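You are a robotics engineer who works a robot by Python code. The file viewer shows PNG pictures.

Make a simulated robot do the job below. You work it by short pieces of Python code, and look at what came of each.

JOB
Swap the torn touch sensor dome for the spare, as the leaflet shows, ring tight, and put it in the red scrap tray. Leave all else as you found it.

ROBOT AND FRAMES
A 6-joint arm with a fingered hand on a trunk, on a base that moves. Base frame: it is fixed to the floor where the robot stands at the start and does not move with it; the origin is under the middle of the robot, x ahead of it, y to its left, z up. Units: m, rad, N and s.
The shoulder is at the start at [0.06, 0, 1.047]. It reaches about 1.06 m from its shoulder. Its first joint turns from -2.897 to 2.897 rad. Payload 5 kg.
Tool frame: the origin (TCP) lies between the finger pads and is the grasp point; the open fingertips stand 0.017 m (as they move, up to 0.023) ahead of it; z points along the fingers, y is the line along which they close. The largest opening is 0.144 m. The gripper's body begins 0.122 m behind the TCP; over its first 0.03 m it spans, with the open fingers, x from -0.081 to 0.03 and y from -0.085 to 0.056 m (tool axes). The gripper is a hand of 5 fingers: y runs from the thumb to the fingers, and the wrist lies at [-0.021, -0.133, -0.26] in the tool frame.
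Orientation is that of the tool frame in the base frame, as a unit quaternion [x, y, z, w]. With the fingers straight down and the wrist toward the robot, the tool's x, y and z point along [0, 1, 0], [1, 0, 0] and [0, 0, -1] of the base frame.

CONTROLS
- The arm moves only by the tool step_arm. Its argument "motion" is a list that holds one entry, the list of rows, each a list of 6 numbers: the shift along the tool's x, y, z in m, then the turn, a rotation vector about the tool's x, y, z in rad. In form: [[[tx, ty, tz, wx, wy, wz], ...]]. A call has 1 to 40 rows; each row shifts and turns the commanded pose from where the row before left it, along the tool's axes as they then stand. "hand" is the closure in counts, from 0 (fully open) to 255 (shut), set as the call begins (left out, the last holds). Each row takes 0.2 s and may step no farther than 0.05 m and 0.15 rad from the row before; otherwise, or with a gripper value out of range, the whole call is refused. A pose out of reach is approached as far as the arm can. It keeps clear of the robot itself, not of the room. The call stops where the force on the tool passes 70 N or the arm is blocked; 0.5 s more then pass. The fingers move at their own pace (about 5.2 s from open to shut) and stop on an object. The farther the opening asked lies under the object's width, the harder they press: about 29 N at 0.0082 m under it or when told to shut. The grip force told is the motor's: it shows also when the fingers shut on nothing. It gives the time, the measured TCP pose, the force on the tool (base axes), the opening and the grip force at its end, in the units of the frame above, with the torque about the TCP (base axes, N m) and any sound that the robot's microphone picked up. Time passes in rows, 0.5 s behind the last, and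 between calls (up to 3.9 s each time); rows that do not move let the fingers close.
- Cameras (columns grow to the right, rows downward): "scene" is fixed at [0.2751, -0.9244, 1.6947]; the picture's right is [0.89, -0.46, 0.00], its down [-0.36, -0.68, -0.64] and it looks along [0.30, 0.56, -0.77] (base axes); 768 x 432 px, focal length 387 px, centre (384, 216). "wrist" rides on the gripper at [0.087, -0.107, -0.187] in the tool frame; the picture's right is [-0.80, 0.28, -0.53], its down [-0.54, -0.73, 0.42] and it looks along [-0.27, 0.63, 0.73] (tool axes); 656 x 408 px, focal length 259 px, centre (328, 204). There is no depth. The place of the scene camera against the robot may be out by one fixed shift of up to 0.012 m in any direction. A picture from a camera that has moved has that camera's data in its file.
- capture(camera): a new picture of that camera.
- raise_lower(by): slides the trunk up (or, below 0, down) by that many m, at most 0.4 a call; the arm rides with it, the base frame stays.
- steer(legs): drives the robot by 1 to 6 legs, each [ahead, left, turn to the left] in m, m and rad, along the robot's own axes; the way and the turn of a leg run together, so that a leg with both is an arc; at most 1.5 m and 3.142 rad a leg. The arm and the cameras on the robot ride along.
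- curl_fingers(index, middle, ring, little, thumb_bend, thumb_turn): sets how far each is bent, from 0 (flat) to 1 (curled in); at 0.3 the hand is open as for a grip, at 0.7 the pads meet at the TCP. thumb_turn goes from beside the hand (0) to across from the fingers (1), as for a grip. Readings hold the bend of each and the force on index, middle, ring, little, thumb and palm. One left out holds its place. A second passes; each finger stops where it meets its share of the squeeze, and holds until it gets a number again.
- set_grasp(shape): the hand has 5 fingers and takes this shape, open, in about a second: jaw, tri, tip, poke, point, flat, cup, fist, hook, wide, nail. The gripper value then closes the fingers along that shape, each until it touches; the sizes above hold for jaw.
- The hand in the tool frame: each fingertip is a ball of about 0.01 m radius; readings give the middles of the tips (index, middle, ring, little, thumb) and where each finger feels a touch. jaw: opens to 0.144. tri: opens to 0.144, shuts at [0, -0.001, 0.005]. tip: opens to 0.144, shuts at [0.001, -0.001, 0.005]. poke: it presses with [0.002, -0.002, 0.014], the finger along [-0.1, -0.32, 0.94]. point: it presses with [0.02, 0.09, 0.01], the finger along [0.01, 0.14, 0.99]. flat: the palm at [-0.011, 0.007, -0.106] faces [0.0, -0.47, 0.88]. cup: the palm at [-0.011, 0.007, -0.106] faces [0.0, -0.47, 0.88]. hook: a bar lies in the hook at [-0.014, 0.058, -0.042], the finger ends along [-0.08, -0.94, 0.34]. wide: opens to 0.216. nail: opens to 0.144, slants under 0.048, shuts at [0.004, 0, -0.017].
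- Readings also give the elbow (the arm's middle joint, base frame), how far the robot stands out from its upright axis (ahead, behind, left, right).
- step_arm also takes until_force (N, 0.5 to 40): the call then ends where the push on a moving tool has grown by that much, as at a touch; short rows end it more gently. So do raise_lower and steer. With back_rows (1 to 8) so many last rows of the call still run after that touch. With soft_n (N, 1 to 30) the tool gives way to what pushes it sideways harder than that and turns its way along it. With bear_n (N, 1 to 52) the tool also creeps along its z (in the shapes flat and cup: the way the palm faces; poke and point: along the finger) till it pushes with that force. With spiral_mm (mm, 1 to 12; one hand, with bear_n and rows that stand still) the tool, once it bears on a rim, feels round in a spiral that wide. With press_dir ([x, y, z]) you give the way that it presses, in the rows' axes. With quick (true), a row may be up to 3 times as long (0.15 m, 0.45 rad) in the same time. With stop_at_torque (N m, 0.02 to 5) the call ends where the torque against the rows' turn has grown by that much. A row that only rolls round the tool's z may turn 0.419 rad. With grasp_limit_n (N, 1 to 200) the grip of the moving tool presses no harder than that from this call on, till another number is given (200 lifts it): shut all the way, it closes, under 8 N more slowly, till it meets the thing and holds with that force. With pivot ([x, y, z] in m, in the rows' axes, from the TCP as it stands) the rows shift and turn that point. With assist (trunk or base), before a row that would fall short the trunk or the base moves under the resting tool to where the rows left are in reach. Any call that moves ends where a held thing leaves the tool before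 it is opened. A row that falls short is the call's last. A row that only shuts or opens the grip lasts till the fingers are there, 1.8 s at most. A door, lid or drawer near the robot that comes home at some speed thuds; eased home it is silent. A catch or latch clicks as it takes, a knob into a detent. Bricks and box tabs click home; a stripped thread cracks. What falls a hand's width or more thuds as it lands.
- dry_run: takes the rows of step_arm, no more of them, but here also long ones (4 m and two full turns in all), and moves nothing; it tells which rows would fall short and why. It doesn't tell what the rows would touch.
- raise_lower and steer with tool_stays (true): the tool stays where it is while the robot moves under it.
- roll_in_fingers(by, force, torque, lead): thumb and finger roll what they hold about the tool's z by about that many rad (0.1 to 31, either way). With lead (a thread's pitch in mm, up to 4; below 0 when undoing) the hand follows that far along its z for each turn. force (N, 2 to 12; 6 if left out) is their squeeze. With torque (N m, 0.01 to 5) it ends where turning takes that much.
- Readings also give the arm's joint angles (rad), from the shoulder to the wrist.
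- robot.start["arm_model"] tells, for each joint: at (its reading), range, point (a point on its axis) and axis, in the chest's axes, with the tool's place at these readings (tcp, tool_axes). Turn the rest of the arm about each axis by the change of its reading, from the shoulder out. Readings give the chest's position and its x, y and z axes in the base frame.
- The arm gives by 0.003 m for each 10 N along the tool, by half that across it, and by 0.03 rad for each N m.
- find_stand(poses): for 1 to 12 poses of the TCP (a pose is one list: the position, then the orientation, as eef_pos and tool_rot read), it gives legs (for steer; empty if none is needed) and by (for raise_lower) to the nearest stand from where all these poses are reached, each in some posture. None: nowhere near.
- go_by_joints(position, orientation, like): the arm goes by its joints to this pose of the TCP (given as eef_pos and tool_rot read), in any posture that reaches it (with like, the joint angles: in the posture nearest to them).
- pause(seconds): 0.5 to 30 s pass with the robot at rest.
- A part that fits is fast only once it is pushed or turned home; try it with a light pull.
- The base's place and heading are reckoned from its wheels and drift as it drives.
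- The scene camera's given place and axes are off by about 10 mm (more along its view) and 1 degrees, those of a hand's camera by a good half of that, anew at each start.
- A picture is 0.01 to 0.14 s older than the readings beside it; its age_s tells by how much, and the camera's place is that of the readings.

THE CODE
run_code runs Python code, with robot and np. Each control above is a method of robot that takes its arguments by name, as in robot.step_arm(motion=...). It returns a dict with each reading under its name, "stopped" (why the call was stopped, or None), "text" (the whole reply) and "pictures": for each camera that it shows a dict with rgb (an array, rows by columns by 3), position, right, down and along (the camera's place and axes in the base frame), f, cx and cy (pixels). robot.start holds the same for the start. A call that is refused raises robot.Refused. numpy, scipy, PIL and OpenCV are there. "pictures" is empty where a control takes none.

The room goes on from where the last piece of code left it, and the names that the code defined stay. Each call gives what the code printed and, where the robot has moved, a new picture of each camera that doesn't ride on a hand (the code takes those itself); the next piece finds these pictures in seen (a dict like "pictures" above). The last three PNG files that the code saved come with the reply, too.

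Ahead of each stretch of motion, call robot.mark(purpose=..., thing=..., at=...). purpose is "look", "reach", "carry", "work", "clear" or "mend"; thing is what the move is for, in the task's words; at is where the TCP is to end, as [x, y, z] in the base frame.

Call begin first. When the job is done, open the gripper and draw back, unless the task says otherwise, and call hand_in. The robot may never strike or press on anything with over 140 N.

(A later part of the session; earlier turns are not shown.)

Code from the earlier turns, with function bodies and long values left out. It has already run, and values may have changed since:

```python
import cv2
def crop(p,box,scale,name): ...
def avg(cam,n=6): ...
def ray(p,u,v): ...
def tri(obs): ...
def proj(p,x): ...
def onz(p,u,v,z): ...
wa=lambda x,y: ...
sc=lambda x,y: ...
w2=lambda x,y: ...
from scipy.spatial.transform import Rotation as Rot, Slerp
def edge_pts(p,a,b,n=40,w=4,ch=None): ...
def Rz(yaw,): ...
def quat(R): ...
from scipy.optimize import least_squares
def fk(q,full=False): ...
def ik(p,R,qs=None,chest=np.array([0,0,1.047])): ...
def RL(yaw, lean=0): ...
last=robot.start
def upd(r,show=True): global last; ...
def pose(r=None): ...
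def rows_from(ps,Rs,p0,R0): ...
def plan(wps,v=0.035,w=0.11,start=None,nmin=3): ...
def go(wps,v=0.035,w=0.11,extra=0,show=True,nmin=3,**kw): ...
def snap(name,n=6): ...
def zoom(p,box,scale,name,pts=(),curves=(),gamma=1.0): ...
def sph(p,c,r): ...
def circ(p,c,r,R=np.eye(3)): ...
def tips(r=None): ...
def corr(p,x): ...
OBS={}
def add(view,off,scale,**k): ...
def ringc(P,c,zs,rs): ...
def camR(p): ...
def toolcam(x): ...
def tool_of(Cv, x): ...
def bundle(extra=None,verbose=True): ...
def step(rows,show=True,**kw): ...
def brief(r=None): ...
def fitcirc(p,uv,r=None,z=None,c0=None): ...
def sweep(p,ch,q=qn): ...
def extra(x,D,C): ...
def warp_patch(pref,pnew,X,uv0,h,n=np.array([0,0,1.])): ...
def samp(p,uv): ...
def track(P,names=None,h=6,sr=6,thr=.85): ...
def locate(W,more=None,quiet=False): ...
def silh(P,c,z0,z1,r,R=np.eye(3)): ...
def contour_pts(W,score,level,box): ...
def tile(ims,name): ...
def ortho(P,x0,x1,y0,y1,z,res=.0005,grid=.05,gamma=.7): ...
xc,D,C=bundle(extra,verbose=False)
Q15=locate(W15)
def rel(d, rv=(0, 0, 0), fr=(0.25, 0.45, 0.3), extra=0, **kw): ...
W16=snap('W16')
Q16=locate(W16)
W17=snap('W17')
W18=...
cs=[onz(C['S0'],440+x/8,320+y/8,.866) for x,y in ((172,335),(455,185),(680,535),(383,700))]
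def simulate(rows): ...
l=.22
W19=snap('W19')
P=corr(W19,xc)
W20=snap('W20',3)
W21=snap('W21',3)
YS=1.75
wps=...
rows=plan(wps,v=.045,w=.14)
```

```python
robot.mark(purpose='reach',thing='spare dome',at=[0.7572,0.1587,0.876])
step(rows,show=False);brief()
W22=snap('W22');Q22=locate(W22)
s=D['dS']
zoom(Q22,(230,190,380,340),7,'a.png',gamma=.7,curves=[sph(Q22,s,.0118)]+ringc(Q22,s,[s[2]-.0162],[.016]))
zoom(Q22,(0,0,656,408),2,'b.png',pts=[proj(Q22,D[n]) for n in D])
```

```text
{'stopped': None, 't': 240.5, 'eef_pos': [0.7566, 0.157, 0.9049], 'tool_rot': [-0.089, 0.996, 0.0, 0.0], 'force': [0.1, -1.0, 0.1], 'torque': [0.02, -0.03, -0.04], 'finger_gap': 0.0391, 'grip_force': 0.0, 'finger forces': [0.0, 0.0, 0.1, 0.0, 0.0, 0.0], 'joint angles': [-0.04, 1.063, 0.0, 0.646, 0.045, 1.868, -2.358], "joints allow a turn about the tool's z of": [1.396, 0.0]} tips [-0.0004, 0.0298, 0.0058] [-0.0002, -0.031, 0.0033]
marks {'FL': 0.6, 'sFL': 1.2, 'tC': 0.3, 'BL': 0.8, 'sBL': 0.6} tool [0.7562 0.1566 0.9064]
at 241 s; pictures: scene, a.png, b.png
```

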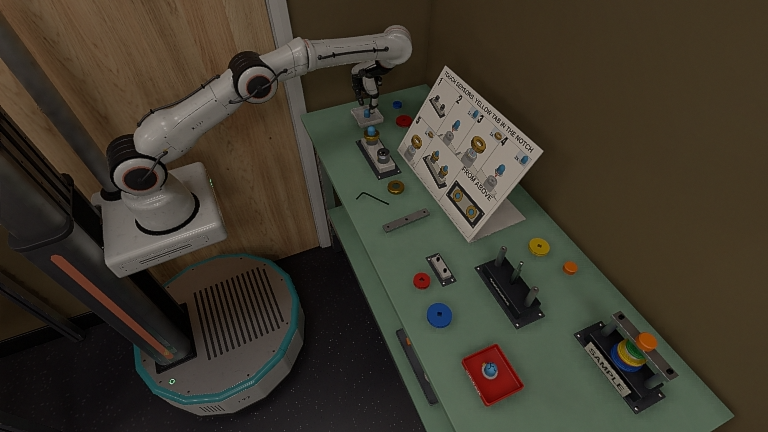

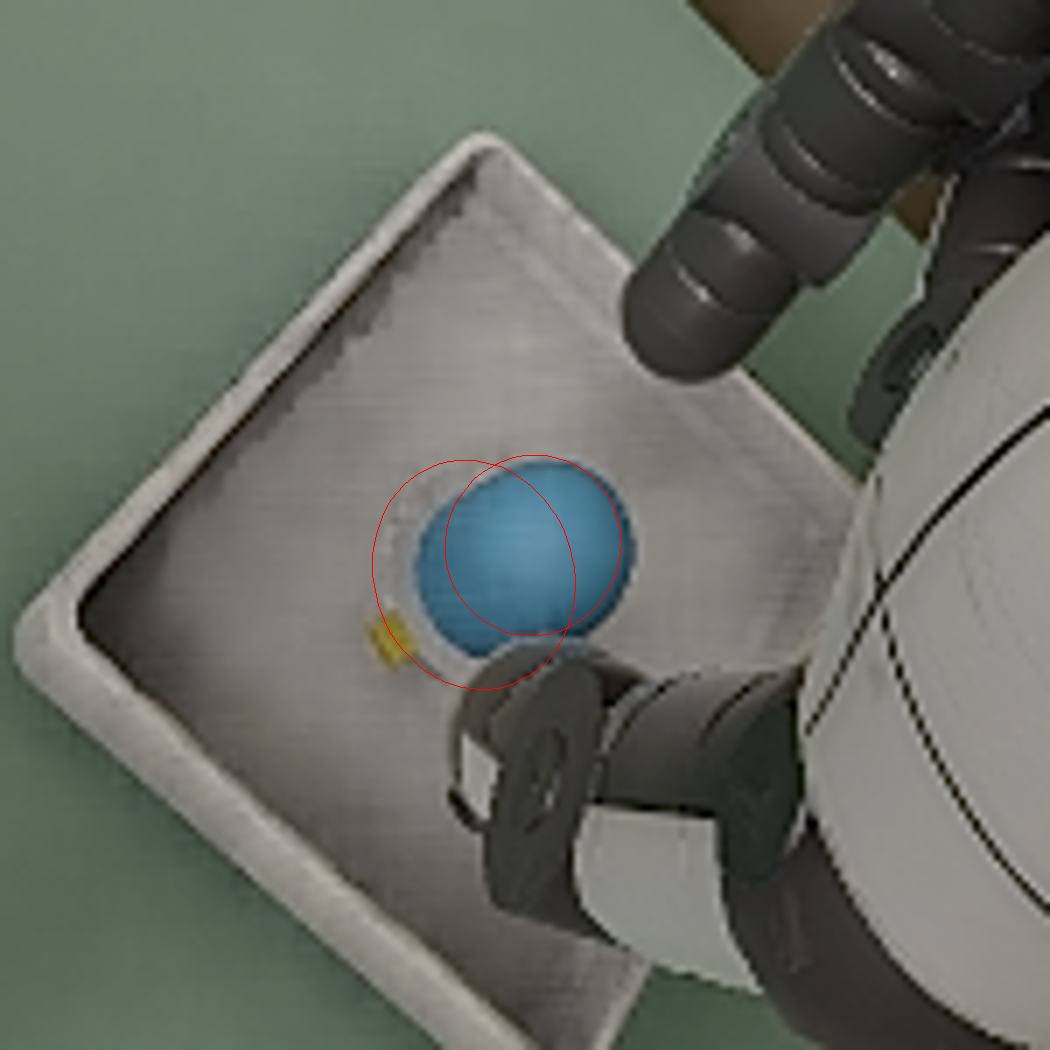

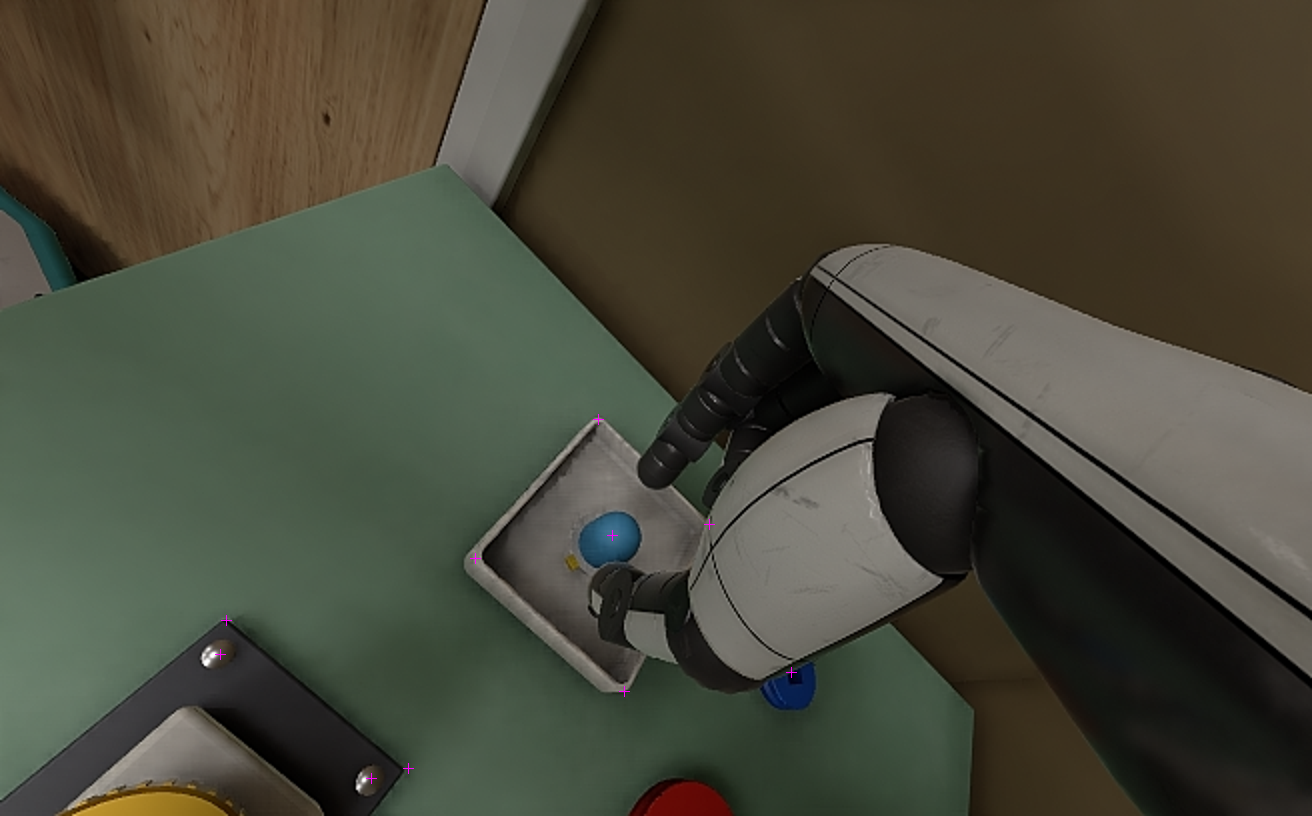

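```python
def blue_contour(W,uv,rad=26):
    a=W['rgb'].astype(float);sc_=(a[...,2]-a[...,0])/(a.sum(2)+40)
    box=(max(0,int(uv[0]-rad)),max(0,int(uv[1]-rad)),int(uv[0]+rad),int(uv[1]+rad))
    return contour_pts(W,sc_,0.085,np.array(box))
DR,DH=.0118,.0162
def dome_hull(P,c,R=np.eye(3),r=None,h=None):
    r=r or DR;h=h or DH
    return cv2.convexHull(np.vstack([sph(P,c,r),circ(P,c-R[:,2]*h,r,R)]).astype(np.float32))
def sdist(hull,pts):
    H=hull[:,0].astype(float);E=np.roll(H,-1,0)-H;N=np.stack([E[:,1],-E[:,0]],1);N/=np.linalg.norm(N,axis=1)[:,None]+1e-12
    if ((H.mean(0)-H)*N).sum(1).mean()>0: N=-N
    return ((pts[:,None]-H[None])*N[None]).sum(2).max(1)
def fit_dome(views,c0,free=False):
    cons=[blue_contour(P,proj(P,c0-[0,0,.005]),30) for P in views]
    def f(x):
        r=[sdist(dome_hull(P,x[:3],r=x[3],h=x[4]),cn) for P,cn in zip(views,cons)]
        return np.concatenate(r+[(x[3:]-[DR,DH])/(.01 if free else 1e-6),(x[:3]-c0)/.01])
    s=least_squares(f,np.r_[c0,DR,DH],loss='cauchy',f_scale=.5,x_scale=.001,diff_step=None,jac=lambda x:np.stack([(f(x+e*5e-5)-f(x-e*5e-5))/1e-4 for e in np.eye(5)],1))
    return s.x,np.median(np.abs(s.fun))
print('torn',fit_dome([C['W13'],Q15,Q16],D['dT'],True))
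add('W22',(230,190),7,dS=(546,551),tA=(485,128),tD=(55,612))
C['W22']=Q22
for n,uv in track(Q22).items():
    if 'W22' not in OBS[n]: OBS[n]['W22']=tuple(uv)
for v,Q in (('W15',Q15),('W16',Q16)):
    C[v]=Q
    for n,uv in track(Q).items(): OBS[n][v]=tuple(uv)
    x,_=fit_dome([Q],D['dS']);OBS['dS'][v]=tuple(proj(Q,x[:3]))
add('W15',(230,200),8,k1=(684,490),k2=(737,497),k3=(664,540),k4=(615,529))
add('W16',(260,210),9,k1=(541,429),k2=(604,437),k3=(517,491),k4=(459,476))
xc,D,C=bundle(extra,verbose=False)
print('torn',fit_dome([C[v] for v in ('W13','W15','W16')],D['dT'],True),D['dT'])
xs,e=fit_dome([C[v] for v in ('W1','W2','W3','W7','W15','W16','W22')],D['dS'],True);print('spare',xs,e,D['dS'])
p,R=tool_of(C['W22'],xc);print(R.T@(xs[:3]-p),R.T@(D['dS']-p))
```

```text
torn (array([ 0.6934, -0.0969,  0.9245,  0.012 ,  0.0152]), np.float64(0.1995340741677884))
wrist [ 0.0003  0.0008  0.0082 -0.0016  0.0153 -0.0143] [0.0006 0.0007 0.0008 0.0023 0.0019 0.0023]
scene [-0.0028 -0.0063  0.0159  0.0127 -0.0079 -0.0022]
W0 tool fit [ 0.4183 -0.2971  1.0676] read [0.4196, -0.2977, 1.0659]
W1 tool fit [ 0.6305 -0.1238  0.99  ] read [0.629, -0.1247, 0.9906]
W2 tool fit [ 0.6891 -0.0932  0.9636] read [0.6899, -0.0929, 0.9642]
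W3 tool fit [ 0.6893 -0.0951  0.9179] read [0.6889, -0.0944, 0.9179]
W7 tool fit [ 0.6913 -0.0952  0.9118] read [0.6931, -0.0954, 0.912]
W13 tool fit [ 0.6825 -0.2009  0.8675] read [0.6836, -0.2001, 0.8669]
W15 tool fit [ 0.6888 -0.0958  0.9425] read [0.69, -0.0948, 0.9414]
W16 tool fit [ 0.693  -0.0975  0.9282] read [0.694, -0.0984, 0.9275]
W22 tool fit [0.7563 0.1571 0.9051] read [0.7566, 0.157, 0.9049]
torn (array([ 0.6938, -0.0964,  0.9243,  0.012 ,  0.0153]), np.float64(0.18929996051006717)) [ 0.6927 -0.0965  0.9258]
spare [0.7596 0.1605 0.8712 0.0118 0.0156] 0.1016387857029985 [0.7589 0.1602 0.8719]
[-0.0038  0.0028  0.0339] [-0.0032  0.0026  0.0332]
at 241 s; pictures: none, as the robot has not moved
```

```python
DR,DH=.0119,.0154
SEAT=np.array([0.6938,-0.0964,0.9243]);SP=xs[:3]
rel([.0031,.0016,-.0295],fr=(.15,.28,.28,.19,.1))
W23=snap('W23');Q23=locate(W23)
p,R=tool_of(Q23,xc);print(R.T@(SP-p))
TC=toolcam(xc)
def intool(W):
    q=dict(TC);q['rgb']=W['rgb'];return q
tile([zoom(w,(270,215,360,305),8,None,gamma=.7) for w in (W16,W23)],'a.png')
x,_=fit_dome([Q23],SP);print(R.T@(x[:3]-p))
```

```text
{'stopped': None, 't': 241.8, 'eef_pos': [0.7594, 0.16, 0.874], 'tool_rot': [-0.089, 0.996, 0.0, -0.001], 'force': [0.3, -0.2, -0.5], 'torque': [0.02, -0.02, 0.01], 'finger_gap': 0.0391, 'grip_force': 0.2, 'finger forces': [0.0, 0.1, 0.0, 0.0, 0.1, 0.0], 'joint angles': [-0.042, 1.093, 0.0, 0.668, 0.073, 1.81, -2.36], "joints allow a turn about the tool's z of": [1.222, 0.0]} tips [-0.0004, 0.0298, 0.0058] [-0.0002, -0.031, 0.0033]
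marks {'FL': 0.4, 'sFL': 0.4, 'blue': 0.6, 'tA': 0.1, 'tC': 0.6, 'tD': 0.6, 'BL': 0.4, 'sBL': 0.7} tool [0.7586 0.1586 0.8738]
[-0.0013  0.0017  0.0026]
[-0.0002  0.0006  0.0008]
at 242 s; pictures: scene, a.png
```

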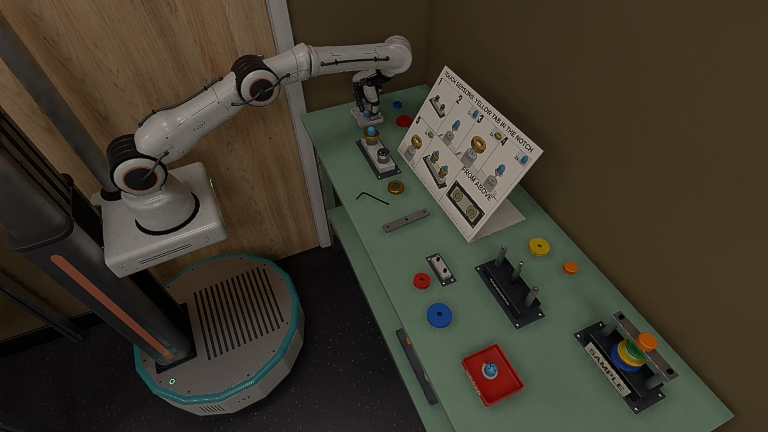

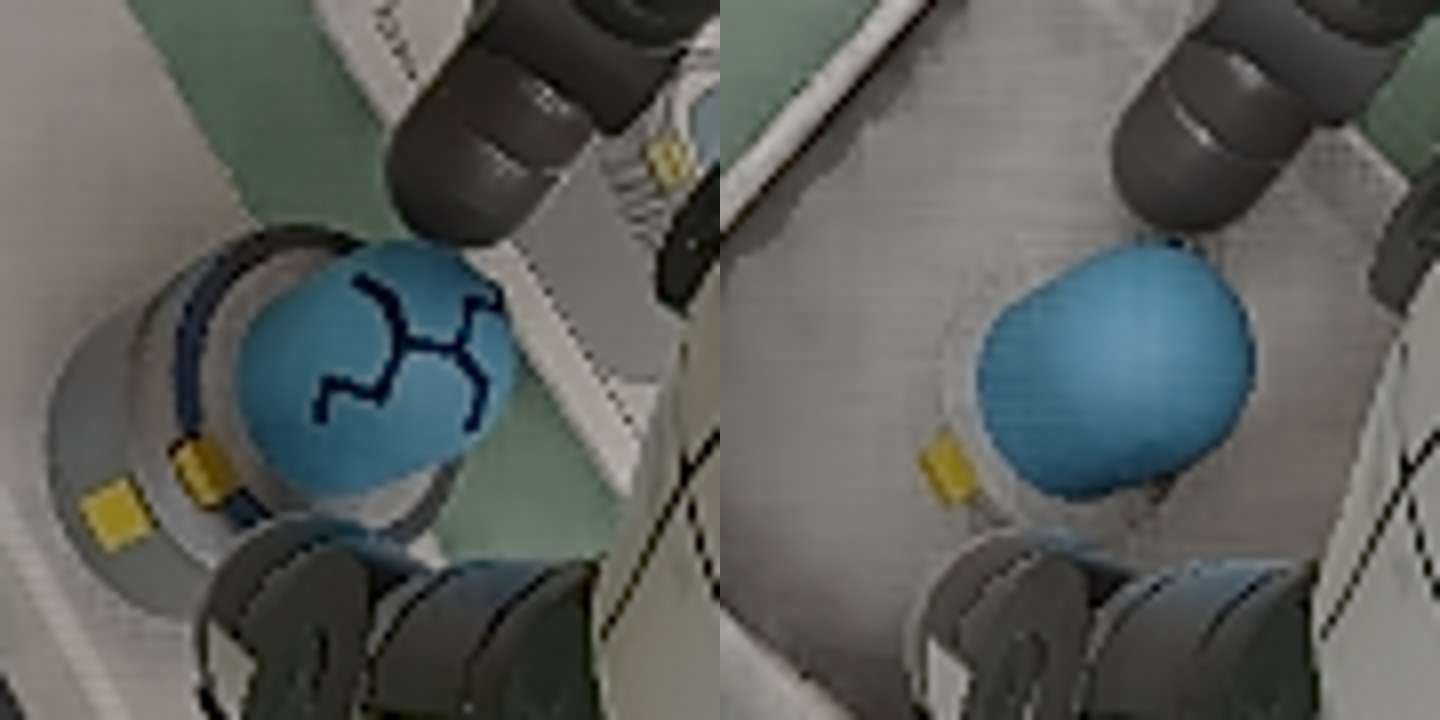

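```python
step([[-.0005,0.0003,0,0,0,0],[0]*6,[0]*6,[0]*6,[0]*6],hand=255,grasp_limit_n=6,show=False);brief()
W24=snap('W24')
tile([zoom(w,(270,215,360,305),8,None,gamma=.7) for w in (W17,W24)],'a.png')
```

```text
{'stopped': None, 't': 244.1, 'eef_pos': [0.7586, 0.161, 0.8739], 'tool_rot': [-0.089, 0.996, 0.0, 0.0], 'force': [0.5, 0.1, -0.4], 'mean force': [-0.17, -0.11, -0.1], 'torque': [0.01, 0.02, -0.02], 'finger_gap': 0.0204, 'grip_force': 6.0, 'finger forces': [5.0, 0.0, 0.0, 0.0, 5.2, 0.0], 'touch': [[-0.0009, 0.0104, 0.0062], None, None, None, [0.0015, -0.0138, 0.0043]], 'joint angles': [-0.044, 1.093, 0.0, 0.665, 0.073, 1.81, -2.358], "joints allow a turn about the tool's z of": [1.222, 0.0]} tips [0.0009, 0.0177, 0.0059] [-0.0003, -0.0228, 0.0042]
at 244 s; pictures: scene, a.png
```

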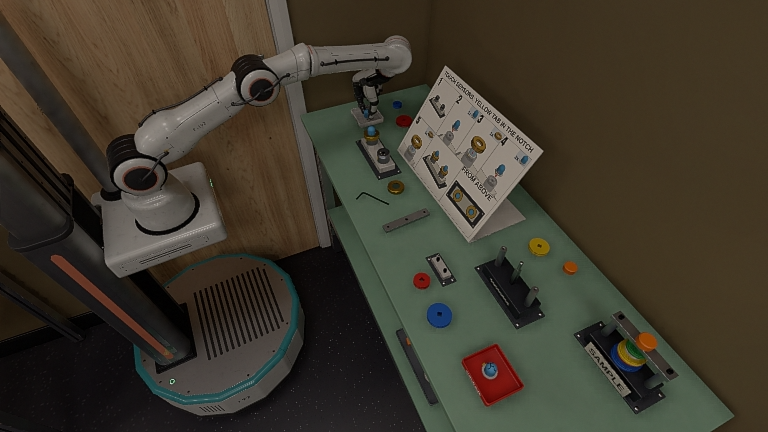

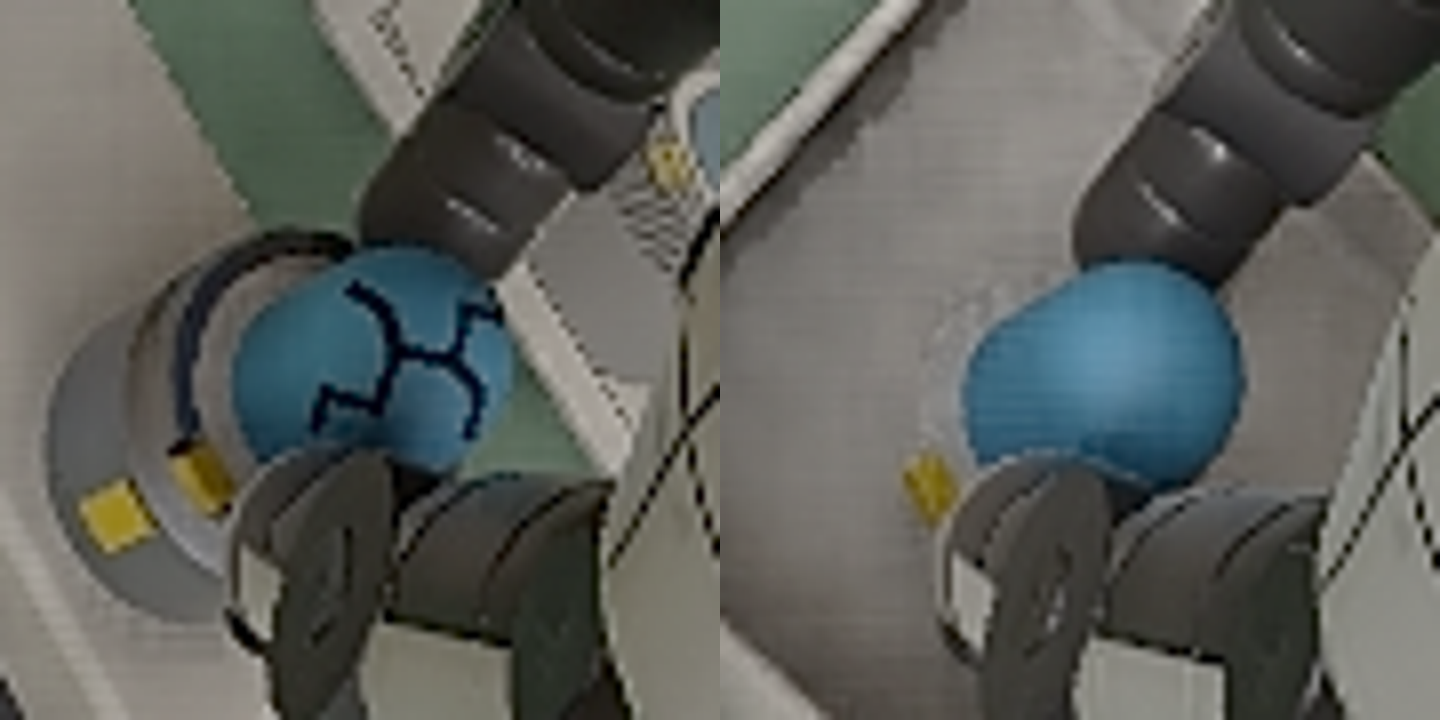

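```python
robot.mark(purpose='carry',thing='spare dome to the empty sensor',at=[0.6945,-0.096,0.9265])
wps=[([0.757,0.157,0.925],Rz(1.72)),([0.725,0.04,0.98],Rz(1.15)),([0.6955,-0.09,0.968],Rz(.53)),([0.6945,-0.096,0.937],Rz(.5))]
rows=plan(wps,v=.03,w=.13);simulate(rows)
step(rows,show=False);brief()
W25=snap('W25');Q25=locate(W25)
tile([zoom(w,(260,215,350,305),8,None,gamma=.7) for w in (W17,W25)],'a.png')
```

```text
max step [0.05 0.13 0.   0.18 0.08 0.14 0.12] min J6 0.87 end [ 0.33  0.41  0.    1.65  0.48  0.87 -1.51] 14
{'stopped': None, 't': 247.9, 'eef_pos': [0.6974, -0.0972, 0.9373], 'tool_rot': [0.509, 0.861, 0.001, 0.001], 'force': [0.3, 0.9, -0.6], 'torque': [0.0, 0.0, 0.0], 'finger_gap': 0.0189, 'grip_force': 5.9, 'finger forces': [5.0, 0.0, 0.0, 0.1, 5.3, 0.0], 'touch': [[-0.0011, 0.0103, 0.0062], None, None, None, [0.0011, -0.0137, 0.0041]], 'joint angles': [0.33, 0.412, 0.0, 1.646, 0.49, 0.871, -1.517], "joints allow a turn about the tool's z of": [0.349, -1.396]} tips [0.0009, 0.0177, 0.0059] [-0.0003, -0.0228, 0.0042]
marks {'FL': 0.2, 'FR': 0.3, 'sFL': 0.3, 'sFR': 0.2, 'lBL': 1.1, 'red': 0.2, 'blue': 0.1, 'tA': 0.4, 'tB': 0.3, 'tC': 0.1, 'tD': 0.2} tool [ 0.6961 -0.0979  0.9373]
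at 248 s; pictures: scene, a.png
```

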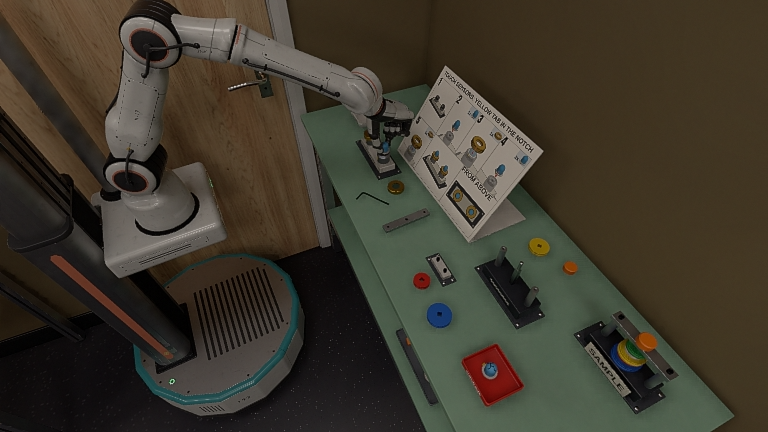

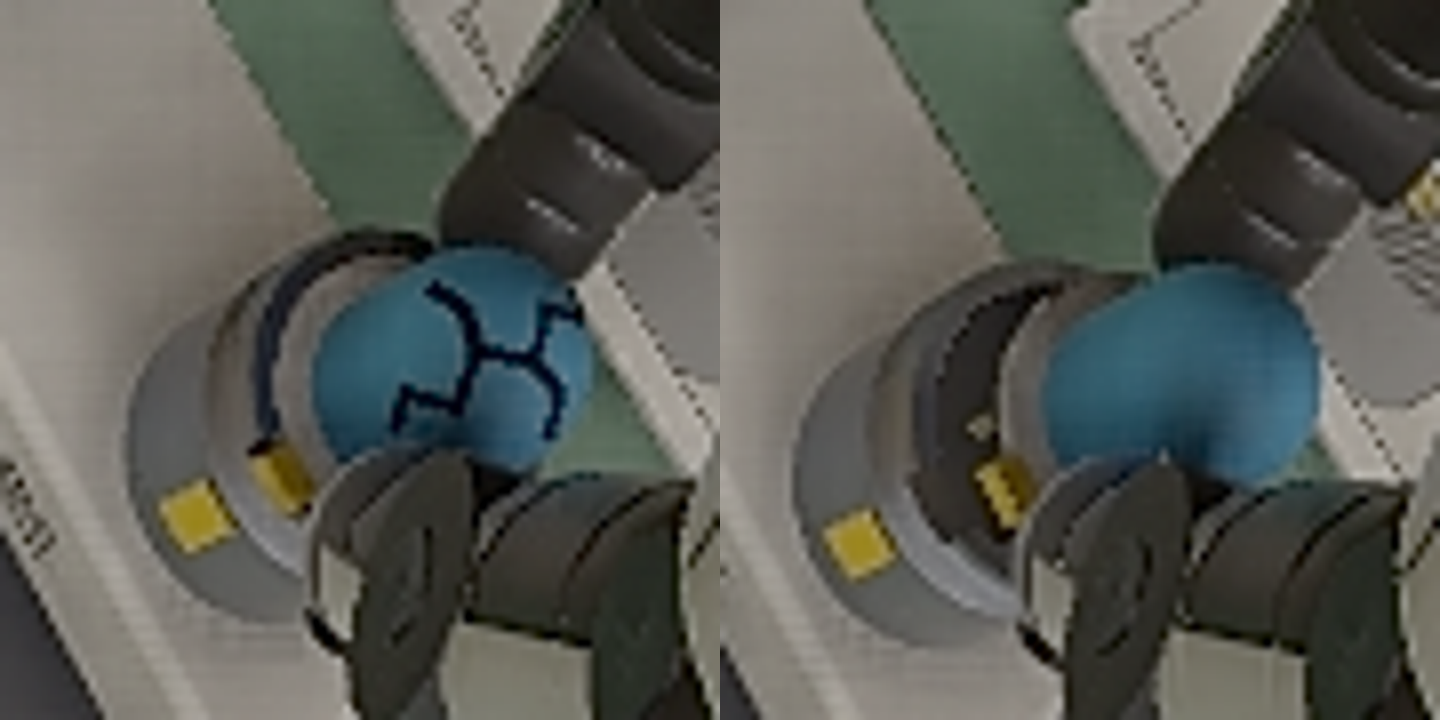

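```python
def fit_xy(P,c0,R=np.eye(3),tilt=False):
    cn=blue_contour(P,proj(P,c0-R[:,2]*.005),30)
    def f(x):
        Rr=Rot.from_rotvec([x[2]*50,x[3]*50,0]).as_matrix()@R
        return np.r_[sdist(dome_hull(P,np.r_[x[:2],c0[2]],Rr,r=x[4]),cn),x[2:4]/(.002 if tilt else 1e-7),(x[4]-DR)/.001]
    s=least_squares(f,np.r_[c0[:2],0,0,DR],loss='cauchy',f_scale=.4,x_scale=.001,jac=lambda x:np.stack([(f(x+e*5e-5)-f(x-e*5e-5))/1e-4 for e in np.eye(5)],1))
    return np.r_[s.x[:2],c0[2]],s.x[2:4]*50,s.x[4]
def yellow_c(W,uv,rad=7):
    a=W['rgb'].astype(float);y=((a[...,0]+a[...,1])/2-a[...,2])/(a.sum(2)+20)
    V,U=np.mgrid[:a.shape[0],:a.shape[1]]+.5
    for _ in range(3):
        w=np.clip((y-.1)/.2,0,1)*((U-uv[0])**2+(V-uv[1])**2<rad**2);uv=np.array([(w*U).sum(),(w*V).sum()])/w.sum()
    return uv
RD=np.diag([1,-1,-1.])
for nm,W,z in (('seated W16',W16,.0039),('seated W17',W17,.0042),('held W18',W18,.0042),('spare W23',W23,.0026),('spare W24',W24,.0026),('spare W25',W25,.0026)):
    P=intool(W);c,t,r=fit_xy(P,np.array([0,0,z]),RD);c2,t2,r2=fit_xy(P,c,RD,True)
    uv=yellow_c(W,(296,275));tb=onz(P,*uv,z+DH+.0012)-c
    print(nm,c,round(r,4),'tilt',c2,t2,'tab',uv,np.degrees(np.arctan2(tb[1],tb[0])).round(1),np.hypot(*tb[:2]).round(4))
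for nm,Q in (('15',C['W15']),('16',C['W16']),('17',locate(W17,quiet=True)),('18',locate(W18,quiet=True)),('25',Q25)):
    p,R=tool_of(Q,xc);uv=yellow_c(Q,proj(Q,[.674,-.095,.889]),7.5)
    print(nm,p,'yaw',np.arctan2(R[1,1],R[0,1]).round(4),'z',R[:,2],'mark',onz(Q,*uv,.889),'seat in tool',R.T@(SEAT-p))
Q18=locate(W18,quiet=True)
tile([ortho(Q,SEAT[0]-.025,SEAT[0]+.025,SEAT[1]-.025,SEAT[1]+.025,.9088,res=.0001,grid=0) for Q in (C['W16'],Q18,Q25)],'a.png')
```

```text
seated W16 [0.0006 0.0013 0.0039] 0.0122 tilt [0.0006 0.0013 0.0039] [0.0027 0.003 ] tab [295.7751 274.0767] -57.4 0.0182
seated W17 [0.0007 0.0008 0.0042] 0.0122 tilt [0.0009 0.0008 0.0042] [-0.003  -0.0327] tab [295.7493 274.6852] -58.3 0.0179
held W18 [0.001  0.0003 0.0042] 0.0119 tilt [0.0009 0.0005 0.0042] [0.0193 0.0285] tab [294.9996 275.1864] -58.2 0.0182
spare W23 [-0.0011  0.0016  0.0026] 0.012 tilt [-0.001   0.0016  0.0026] [-0.0024 -0.0096] tab [298.7219 274.059 ] -57.5 0.0177
spare W24 [-0.0004 -0.001   0.0026] 0.0121 tilt [-0.0001 -0.0009  0.0026] [ 0.0186 -0.0616] tab [296.4113 276.1012] -56.0 0.018
spare W25 [-0.0003 -0.0013  0.0026] 0.0119 tilt [-0.0001 -0.0016  0.0026] [-0.0478 -0.0565] tab [295.4731 276.0317] -54.2 0.0185
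15 [ 0.6888 -0.0958  0.9425] yaw 0.4973 z [ 0.002 -0.004 -1.   ] mark [ 0.6741 -0.0948  0.889 ] seat in tool [-0.0028  0.0041  0.0182]
16 [ 0.693  -0.0975  0.9282] yaw 0.4969 z [ 0.0036 -0.0031 -1.    ] mark [ 0.6742 -0.0949  0.889 ] seat in tool [0.0006 0.0012 0.0039]
17 [ 0.6931 -0.0975  0.9283] yaw 0.4973 z [ 0.0037 -0.0027 -1.    ] mark [ 0.6741 -0.0951  0.889 ] seat in tool [0.0006 0.0011 0.004 ]
18 [ 0.6927 -0.0982  0.9573] yaw 0.497 z [ 0.0048 -0.0019 -1.    ] mark [ 0.6739 -0.095   0.889 ] seat in tool [0.0012 0.0018 0.033 ]
25 [ 0.6961 -0.0979  0.9373] yaw 0.4996 z [ 0.0023  0.0009 -1.    ] mark [ 0.6739 -0.0948  0.889 ] seat in tool [ 0.0024 -0.0013  0.013 ]
at 248 s; pictures: a.png
```

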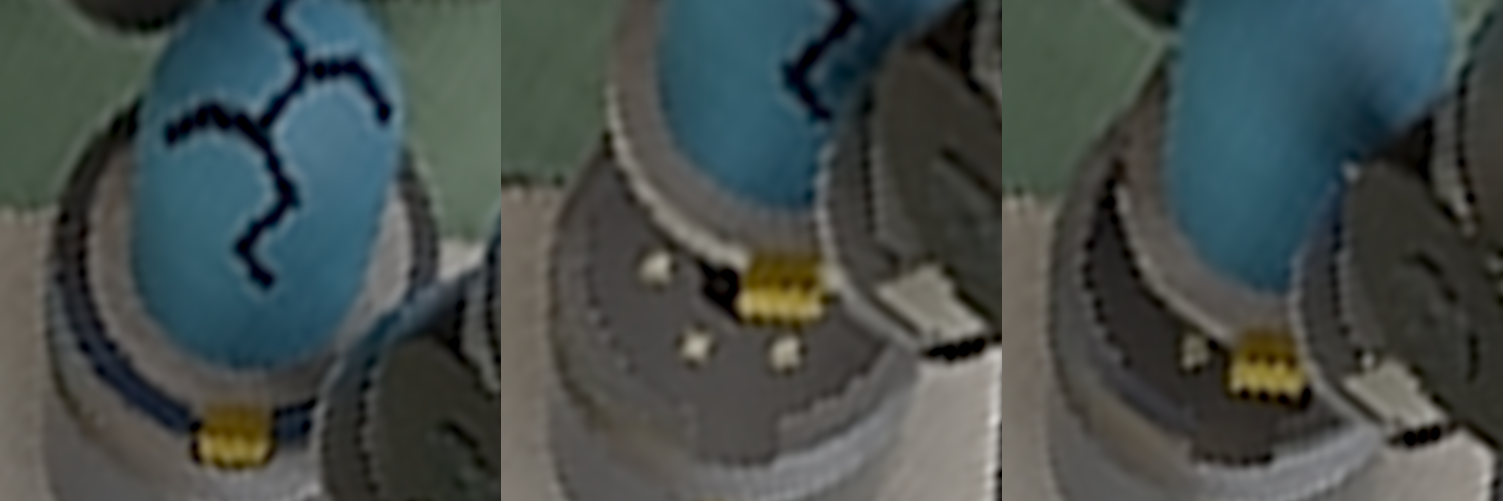

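```python
HELD=np.array([-.00035,-.0011,.0026])
def check(name):
    W=snap(name);Q=locate(W,quiet=True);p,R=tool_of(Q,xc)
    c,t,r=fit_xy(intool(W),HELD,RD)
    print('tool',p,'yaw',np.arctan2(R[1,1],R[0,1]).round(4),'z',R[:,2],'held',c,'to go',SEAT-[0,0,DH]-(p+R@(c+[0,0,DH])))
    tile([zoom(W,(265,220,345,300),9,None,gamma=.6),ortho(Q,SEAT[0]-.03,SEAT[0]+.03,SEAT[1]-.03,SEAT[1]+.03,.9088,res=.06/720,grid=0,gamma=.6)],'a.png')
    return W,Q
rel([-.0003,.0015,-.004],rv=(0,0,.038),extra=1)
W26,Q26=check('W26')
```

```text
{'stopped': None, 't': 248.7, 'eef_pos': [0.6963, -0.0945, 0.9335], 'tool_rot': [0.494, 0.87, 0.001, 0.0], 'force': [0.5, -0.5, -0.2], 'torque': [0.02, 0.0, -0.02], 'finger_gap': 0.0189, 'grip_force': 5.6, 'finger forces': [5.0, 0.0, 0.0, 0.0, 5.2, 0.0], 'touch': [[-0.0007, 0.0096, 0.0058], None, None, None, [0.0012, -0.0133, 0.0042]], 'joint angles': [0.33, 0.424, 0.0, 1.635, 0.49, 0.895, -1.559], "joints allow a turn about the tool's z of": [0.524, -1.222]} tips [0.0009, 0.0177, 0.0059] [-0.0003, -0.0228, 0.0042]
tool [ 0.696  -0.0956  0.9343] yaw 0.5369 z [ 0.0007  0.0015 -1.    ] held [-0.0004 -0.0014  0.0026] to go [-0.0012  0.0003 -0.0074]
at 249 s; pictures: scene, a.png
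```

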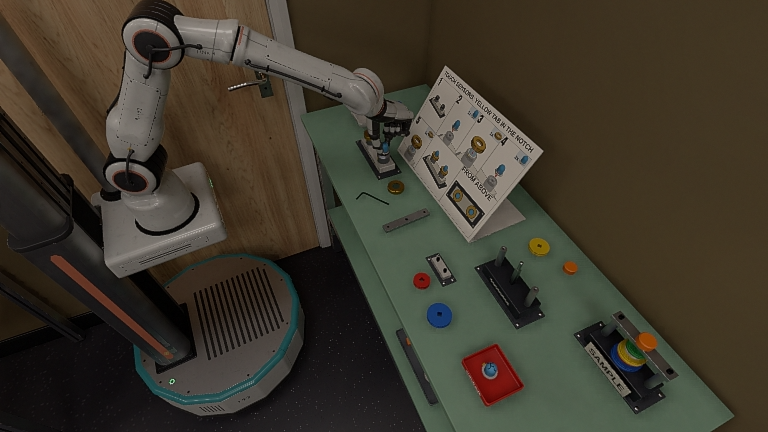

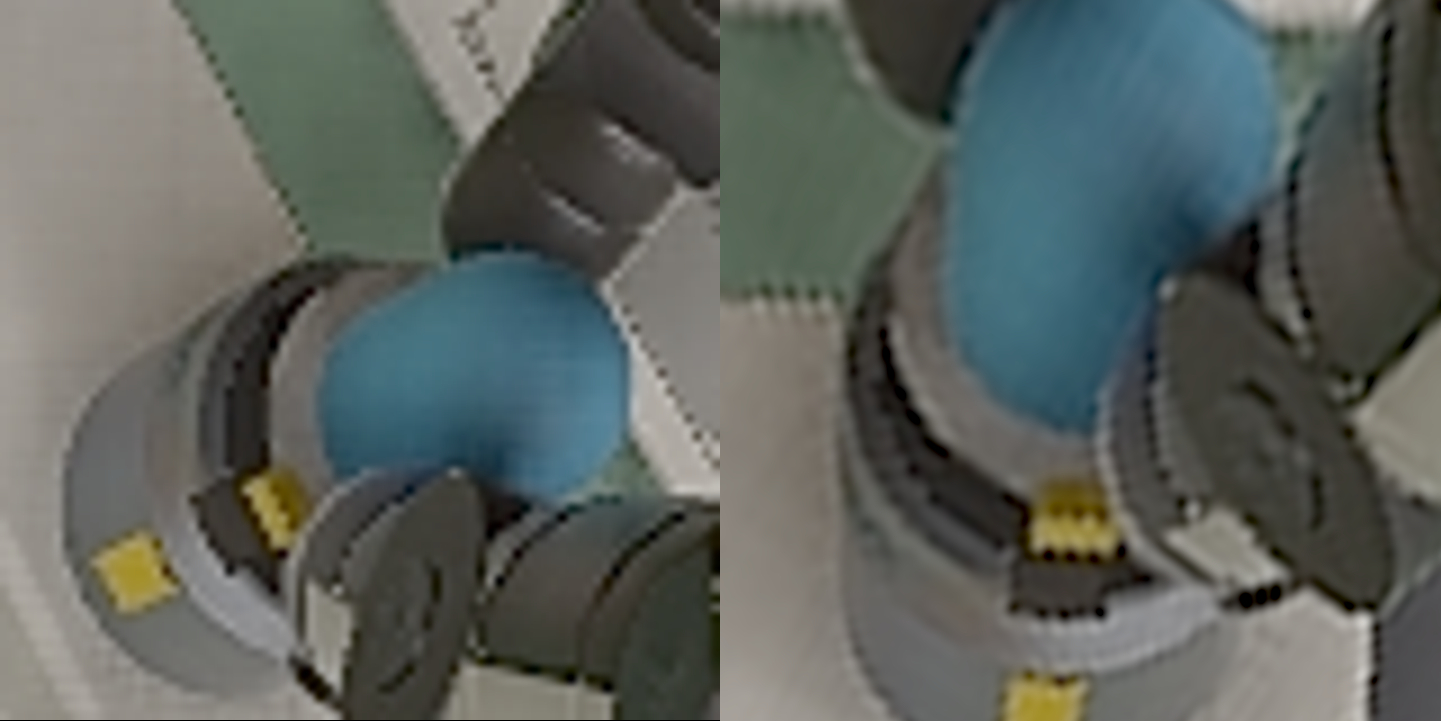

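```python
rel([-.0012,0.0001,-.003],fr=(.5,.5),extra=1,until_force=3)
W27,Q27=check('W27')
```

```text
{'stopped': None, 't': 249.5, 'eef_pos': [0.6944, -0.0963, 0.9302], 'tool_rot': [0.494, 0.87, 0.001, 0.0], 'force': [-0.5, 0.1, 0.2], 'torque': [-0.03, 0.0, 0.01], 'finger_gap': 0.0189, 'grip_force': 5.8, 'finger forces': [5.0, 0.0, 0.1, 0.0, 5.2, 0.0], 'touch': [[-0.0005, 0.0104, 0.0059], None, None, None, [0.0014, -0.0139, 0.0043]], 'joint angles': [0.332, 0.424, 0.0, 1.646, 0.499, 0.888, -1.567], "joints allow a turn about the tool's z of": [0.524, -1.222]} tips [0.0009, 0.0177, 0.0059] [-0.0003, -0.0228, 0.0042]
tool [ 0.6938 -0.0957  0.9303] yaw 0.5365 z [-0.0005  0.0031 -1.    ] held [-0.0005 -0.0014  0.0026] to go [ 0.0009  0.0004 -0.0034]
at 250 s; pictures: scene, a.png
```

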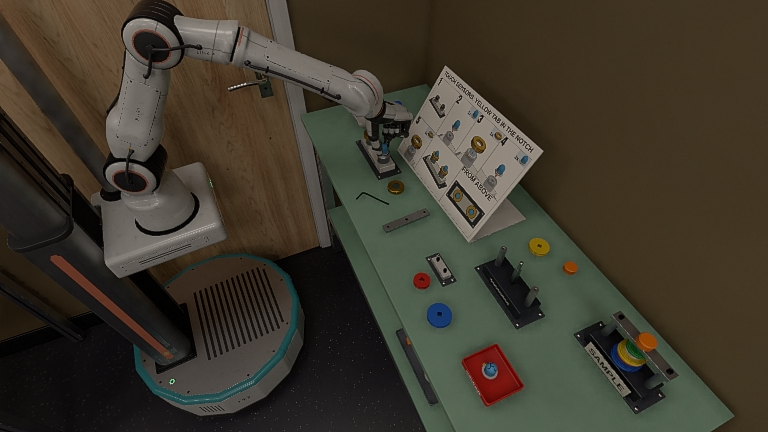

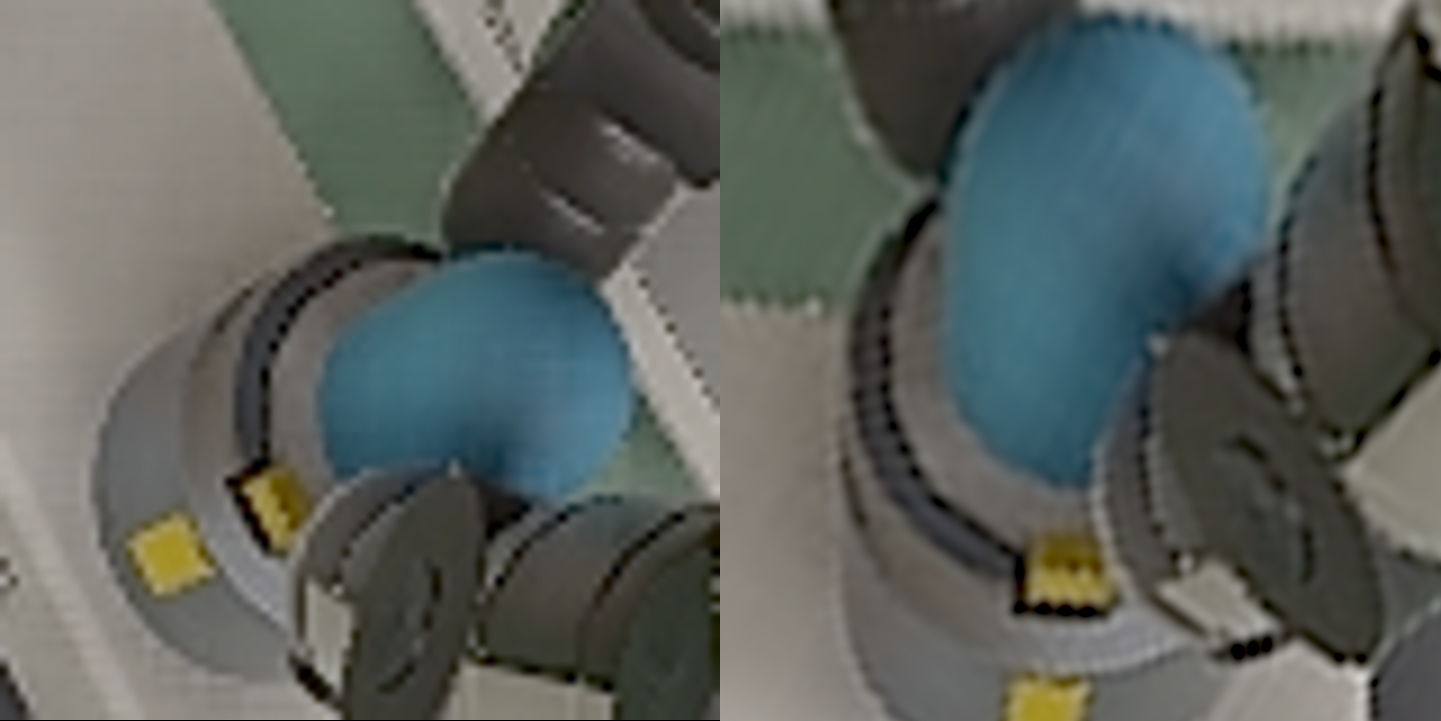

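```python
robot.mark(purpose='work',thing='spare dome: press into its seat, tab in the notch',at=[0.695,-0.096,0.9265])
p,R=pose()
ds=[[.0007,.0003,-.0003]]+[[0,0,-.0008]]*6
step([list(R.T@d)+[0,0,0] for d in ds],until_force=3,show=False);brief()
W28,Q28=check('W28')
```

```text
{'stopped': "stopped in row 5: the force on the tool changed by as much as was asked; the commanded pose now lies on the row's line, as far along as the tool got", 't': 251.0, 'eef_pos': [0.6957, -0.095, 0.9288], 'tool_rot': [0.494, 0.87, 0.001, 0.0], 'force': [0.7, 0.4, 0.5], 'torque': [-0.01, -0.04, -0.03], 'finger_gap': 0.0192, 'grip_force': 6.0, 'finger forces': [5.0, 0.0, 0.0, 0.0, 5.0, 0.1], 'touch': [[0.0006, 0.0102, 0.0063], None, None, None, [0.0025, -0.014, 0.0035]], 'joint angles': [0.33, 0.428, 0.0, 1.644, 0.501, 0.887, -1.566], "joints allow a turn about the tool's z of": [0.524, -1.222], 'stopped in row 5': "the force on the tool changed by as much as was asked; the commanded pose now lies on the row's line, as far along as the tool got"} tips [0.0003, 0.0167, 0.0059] [-0.0003, -0.0228, 0.0042]
tool [ 0.6953 -0.095   0.9287] yaw 0.5371 z [ 0.0002  0.0022 -1.    ] held [-0.     -0.0015  0.0026] to go [-0.0002 -0.0006 -0.0018]
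at 251 s; pictures: scene, a.png
```

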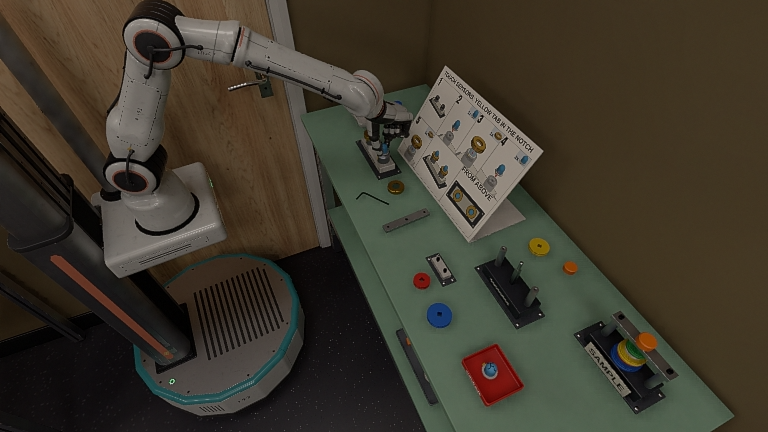

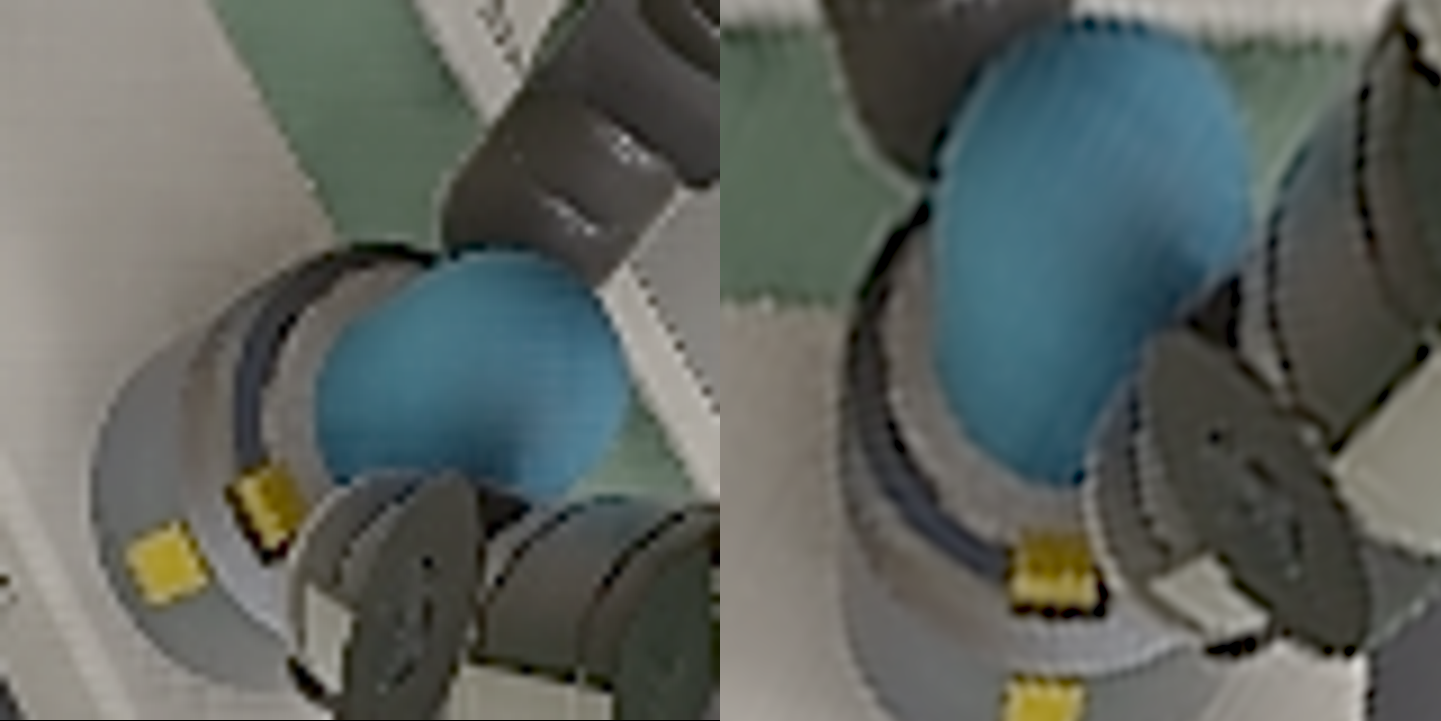

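```python
p,R=pose()
ds=[[-.0001,-.0008,0],[0,0,0]]+[[0,0,-.0006]]*6
step([list(R.T@d)+[0,0,0] for d in ds],until_force=3,show=False);brief()
W29,Q29=check('W29')
```

```text
{'stopped': "stopped in row 8: the force on the tool changed by as much as was asked; the commanded pose now lies on the row's line, as far along as the tool got", 't': 253.4, 'eef_pos': [0.6968, -0.0964, 0.927], 'tool_rot': [0.494, 0.87, 0.001, 0.0], 'force': [-1.8, -0.2, 1.2], 'torque': [-0.01, 0.03, 0.03], 'finger_gap': 0.0195, 'grip_force': 6.0, 'finger forces': [4.8, 0.0, 0.1, 0.0, 6.3, 0.1], 'touch': [[0.0008, 0.0102, 0.0056], None, None, None, [0.0017, -0.0132, 0.0044]], 'joint angles': [0.33, 0.433, 0.0, 1.642, 0.503, 0.883, -1.567], "joints allow a turn about the tool's z of": [0.524, -1.222], 'stopped in row 8': "the force on the tool changed by as much as was asked; the commanded pose now lies on the row's line, as far along as the tool got"} tips [0.0003, 0.0167, 0.0059] [-0.0003, -0.0228, 0.0042]
tool [ 0.6954 -0.0954  0.927 ] yaw 0.5359 z [-0.0016  0.0024 -1.    ] held [-0.0002 -0.0014  0.0026] to go [-0.0005 -0.0002 -0.0001]
at 253 s; pictures: scene, a.png
```

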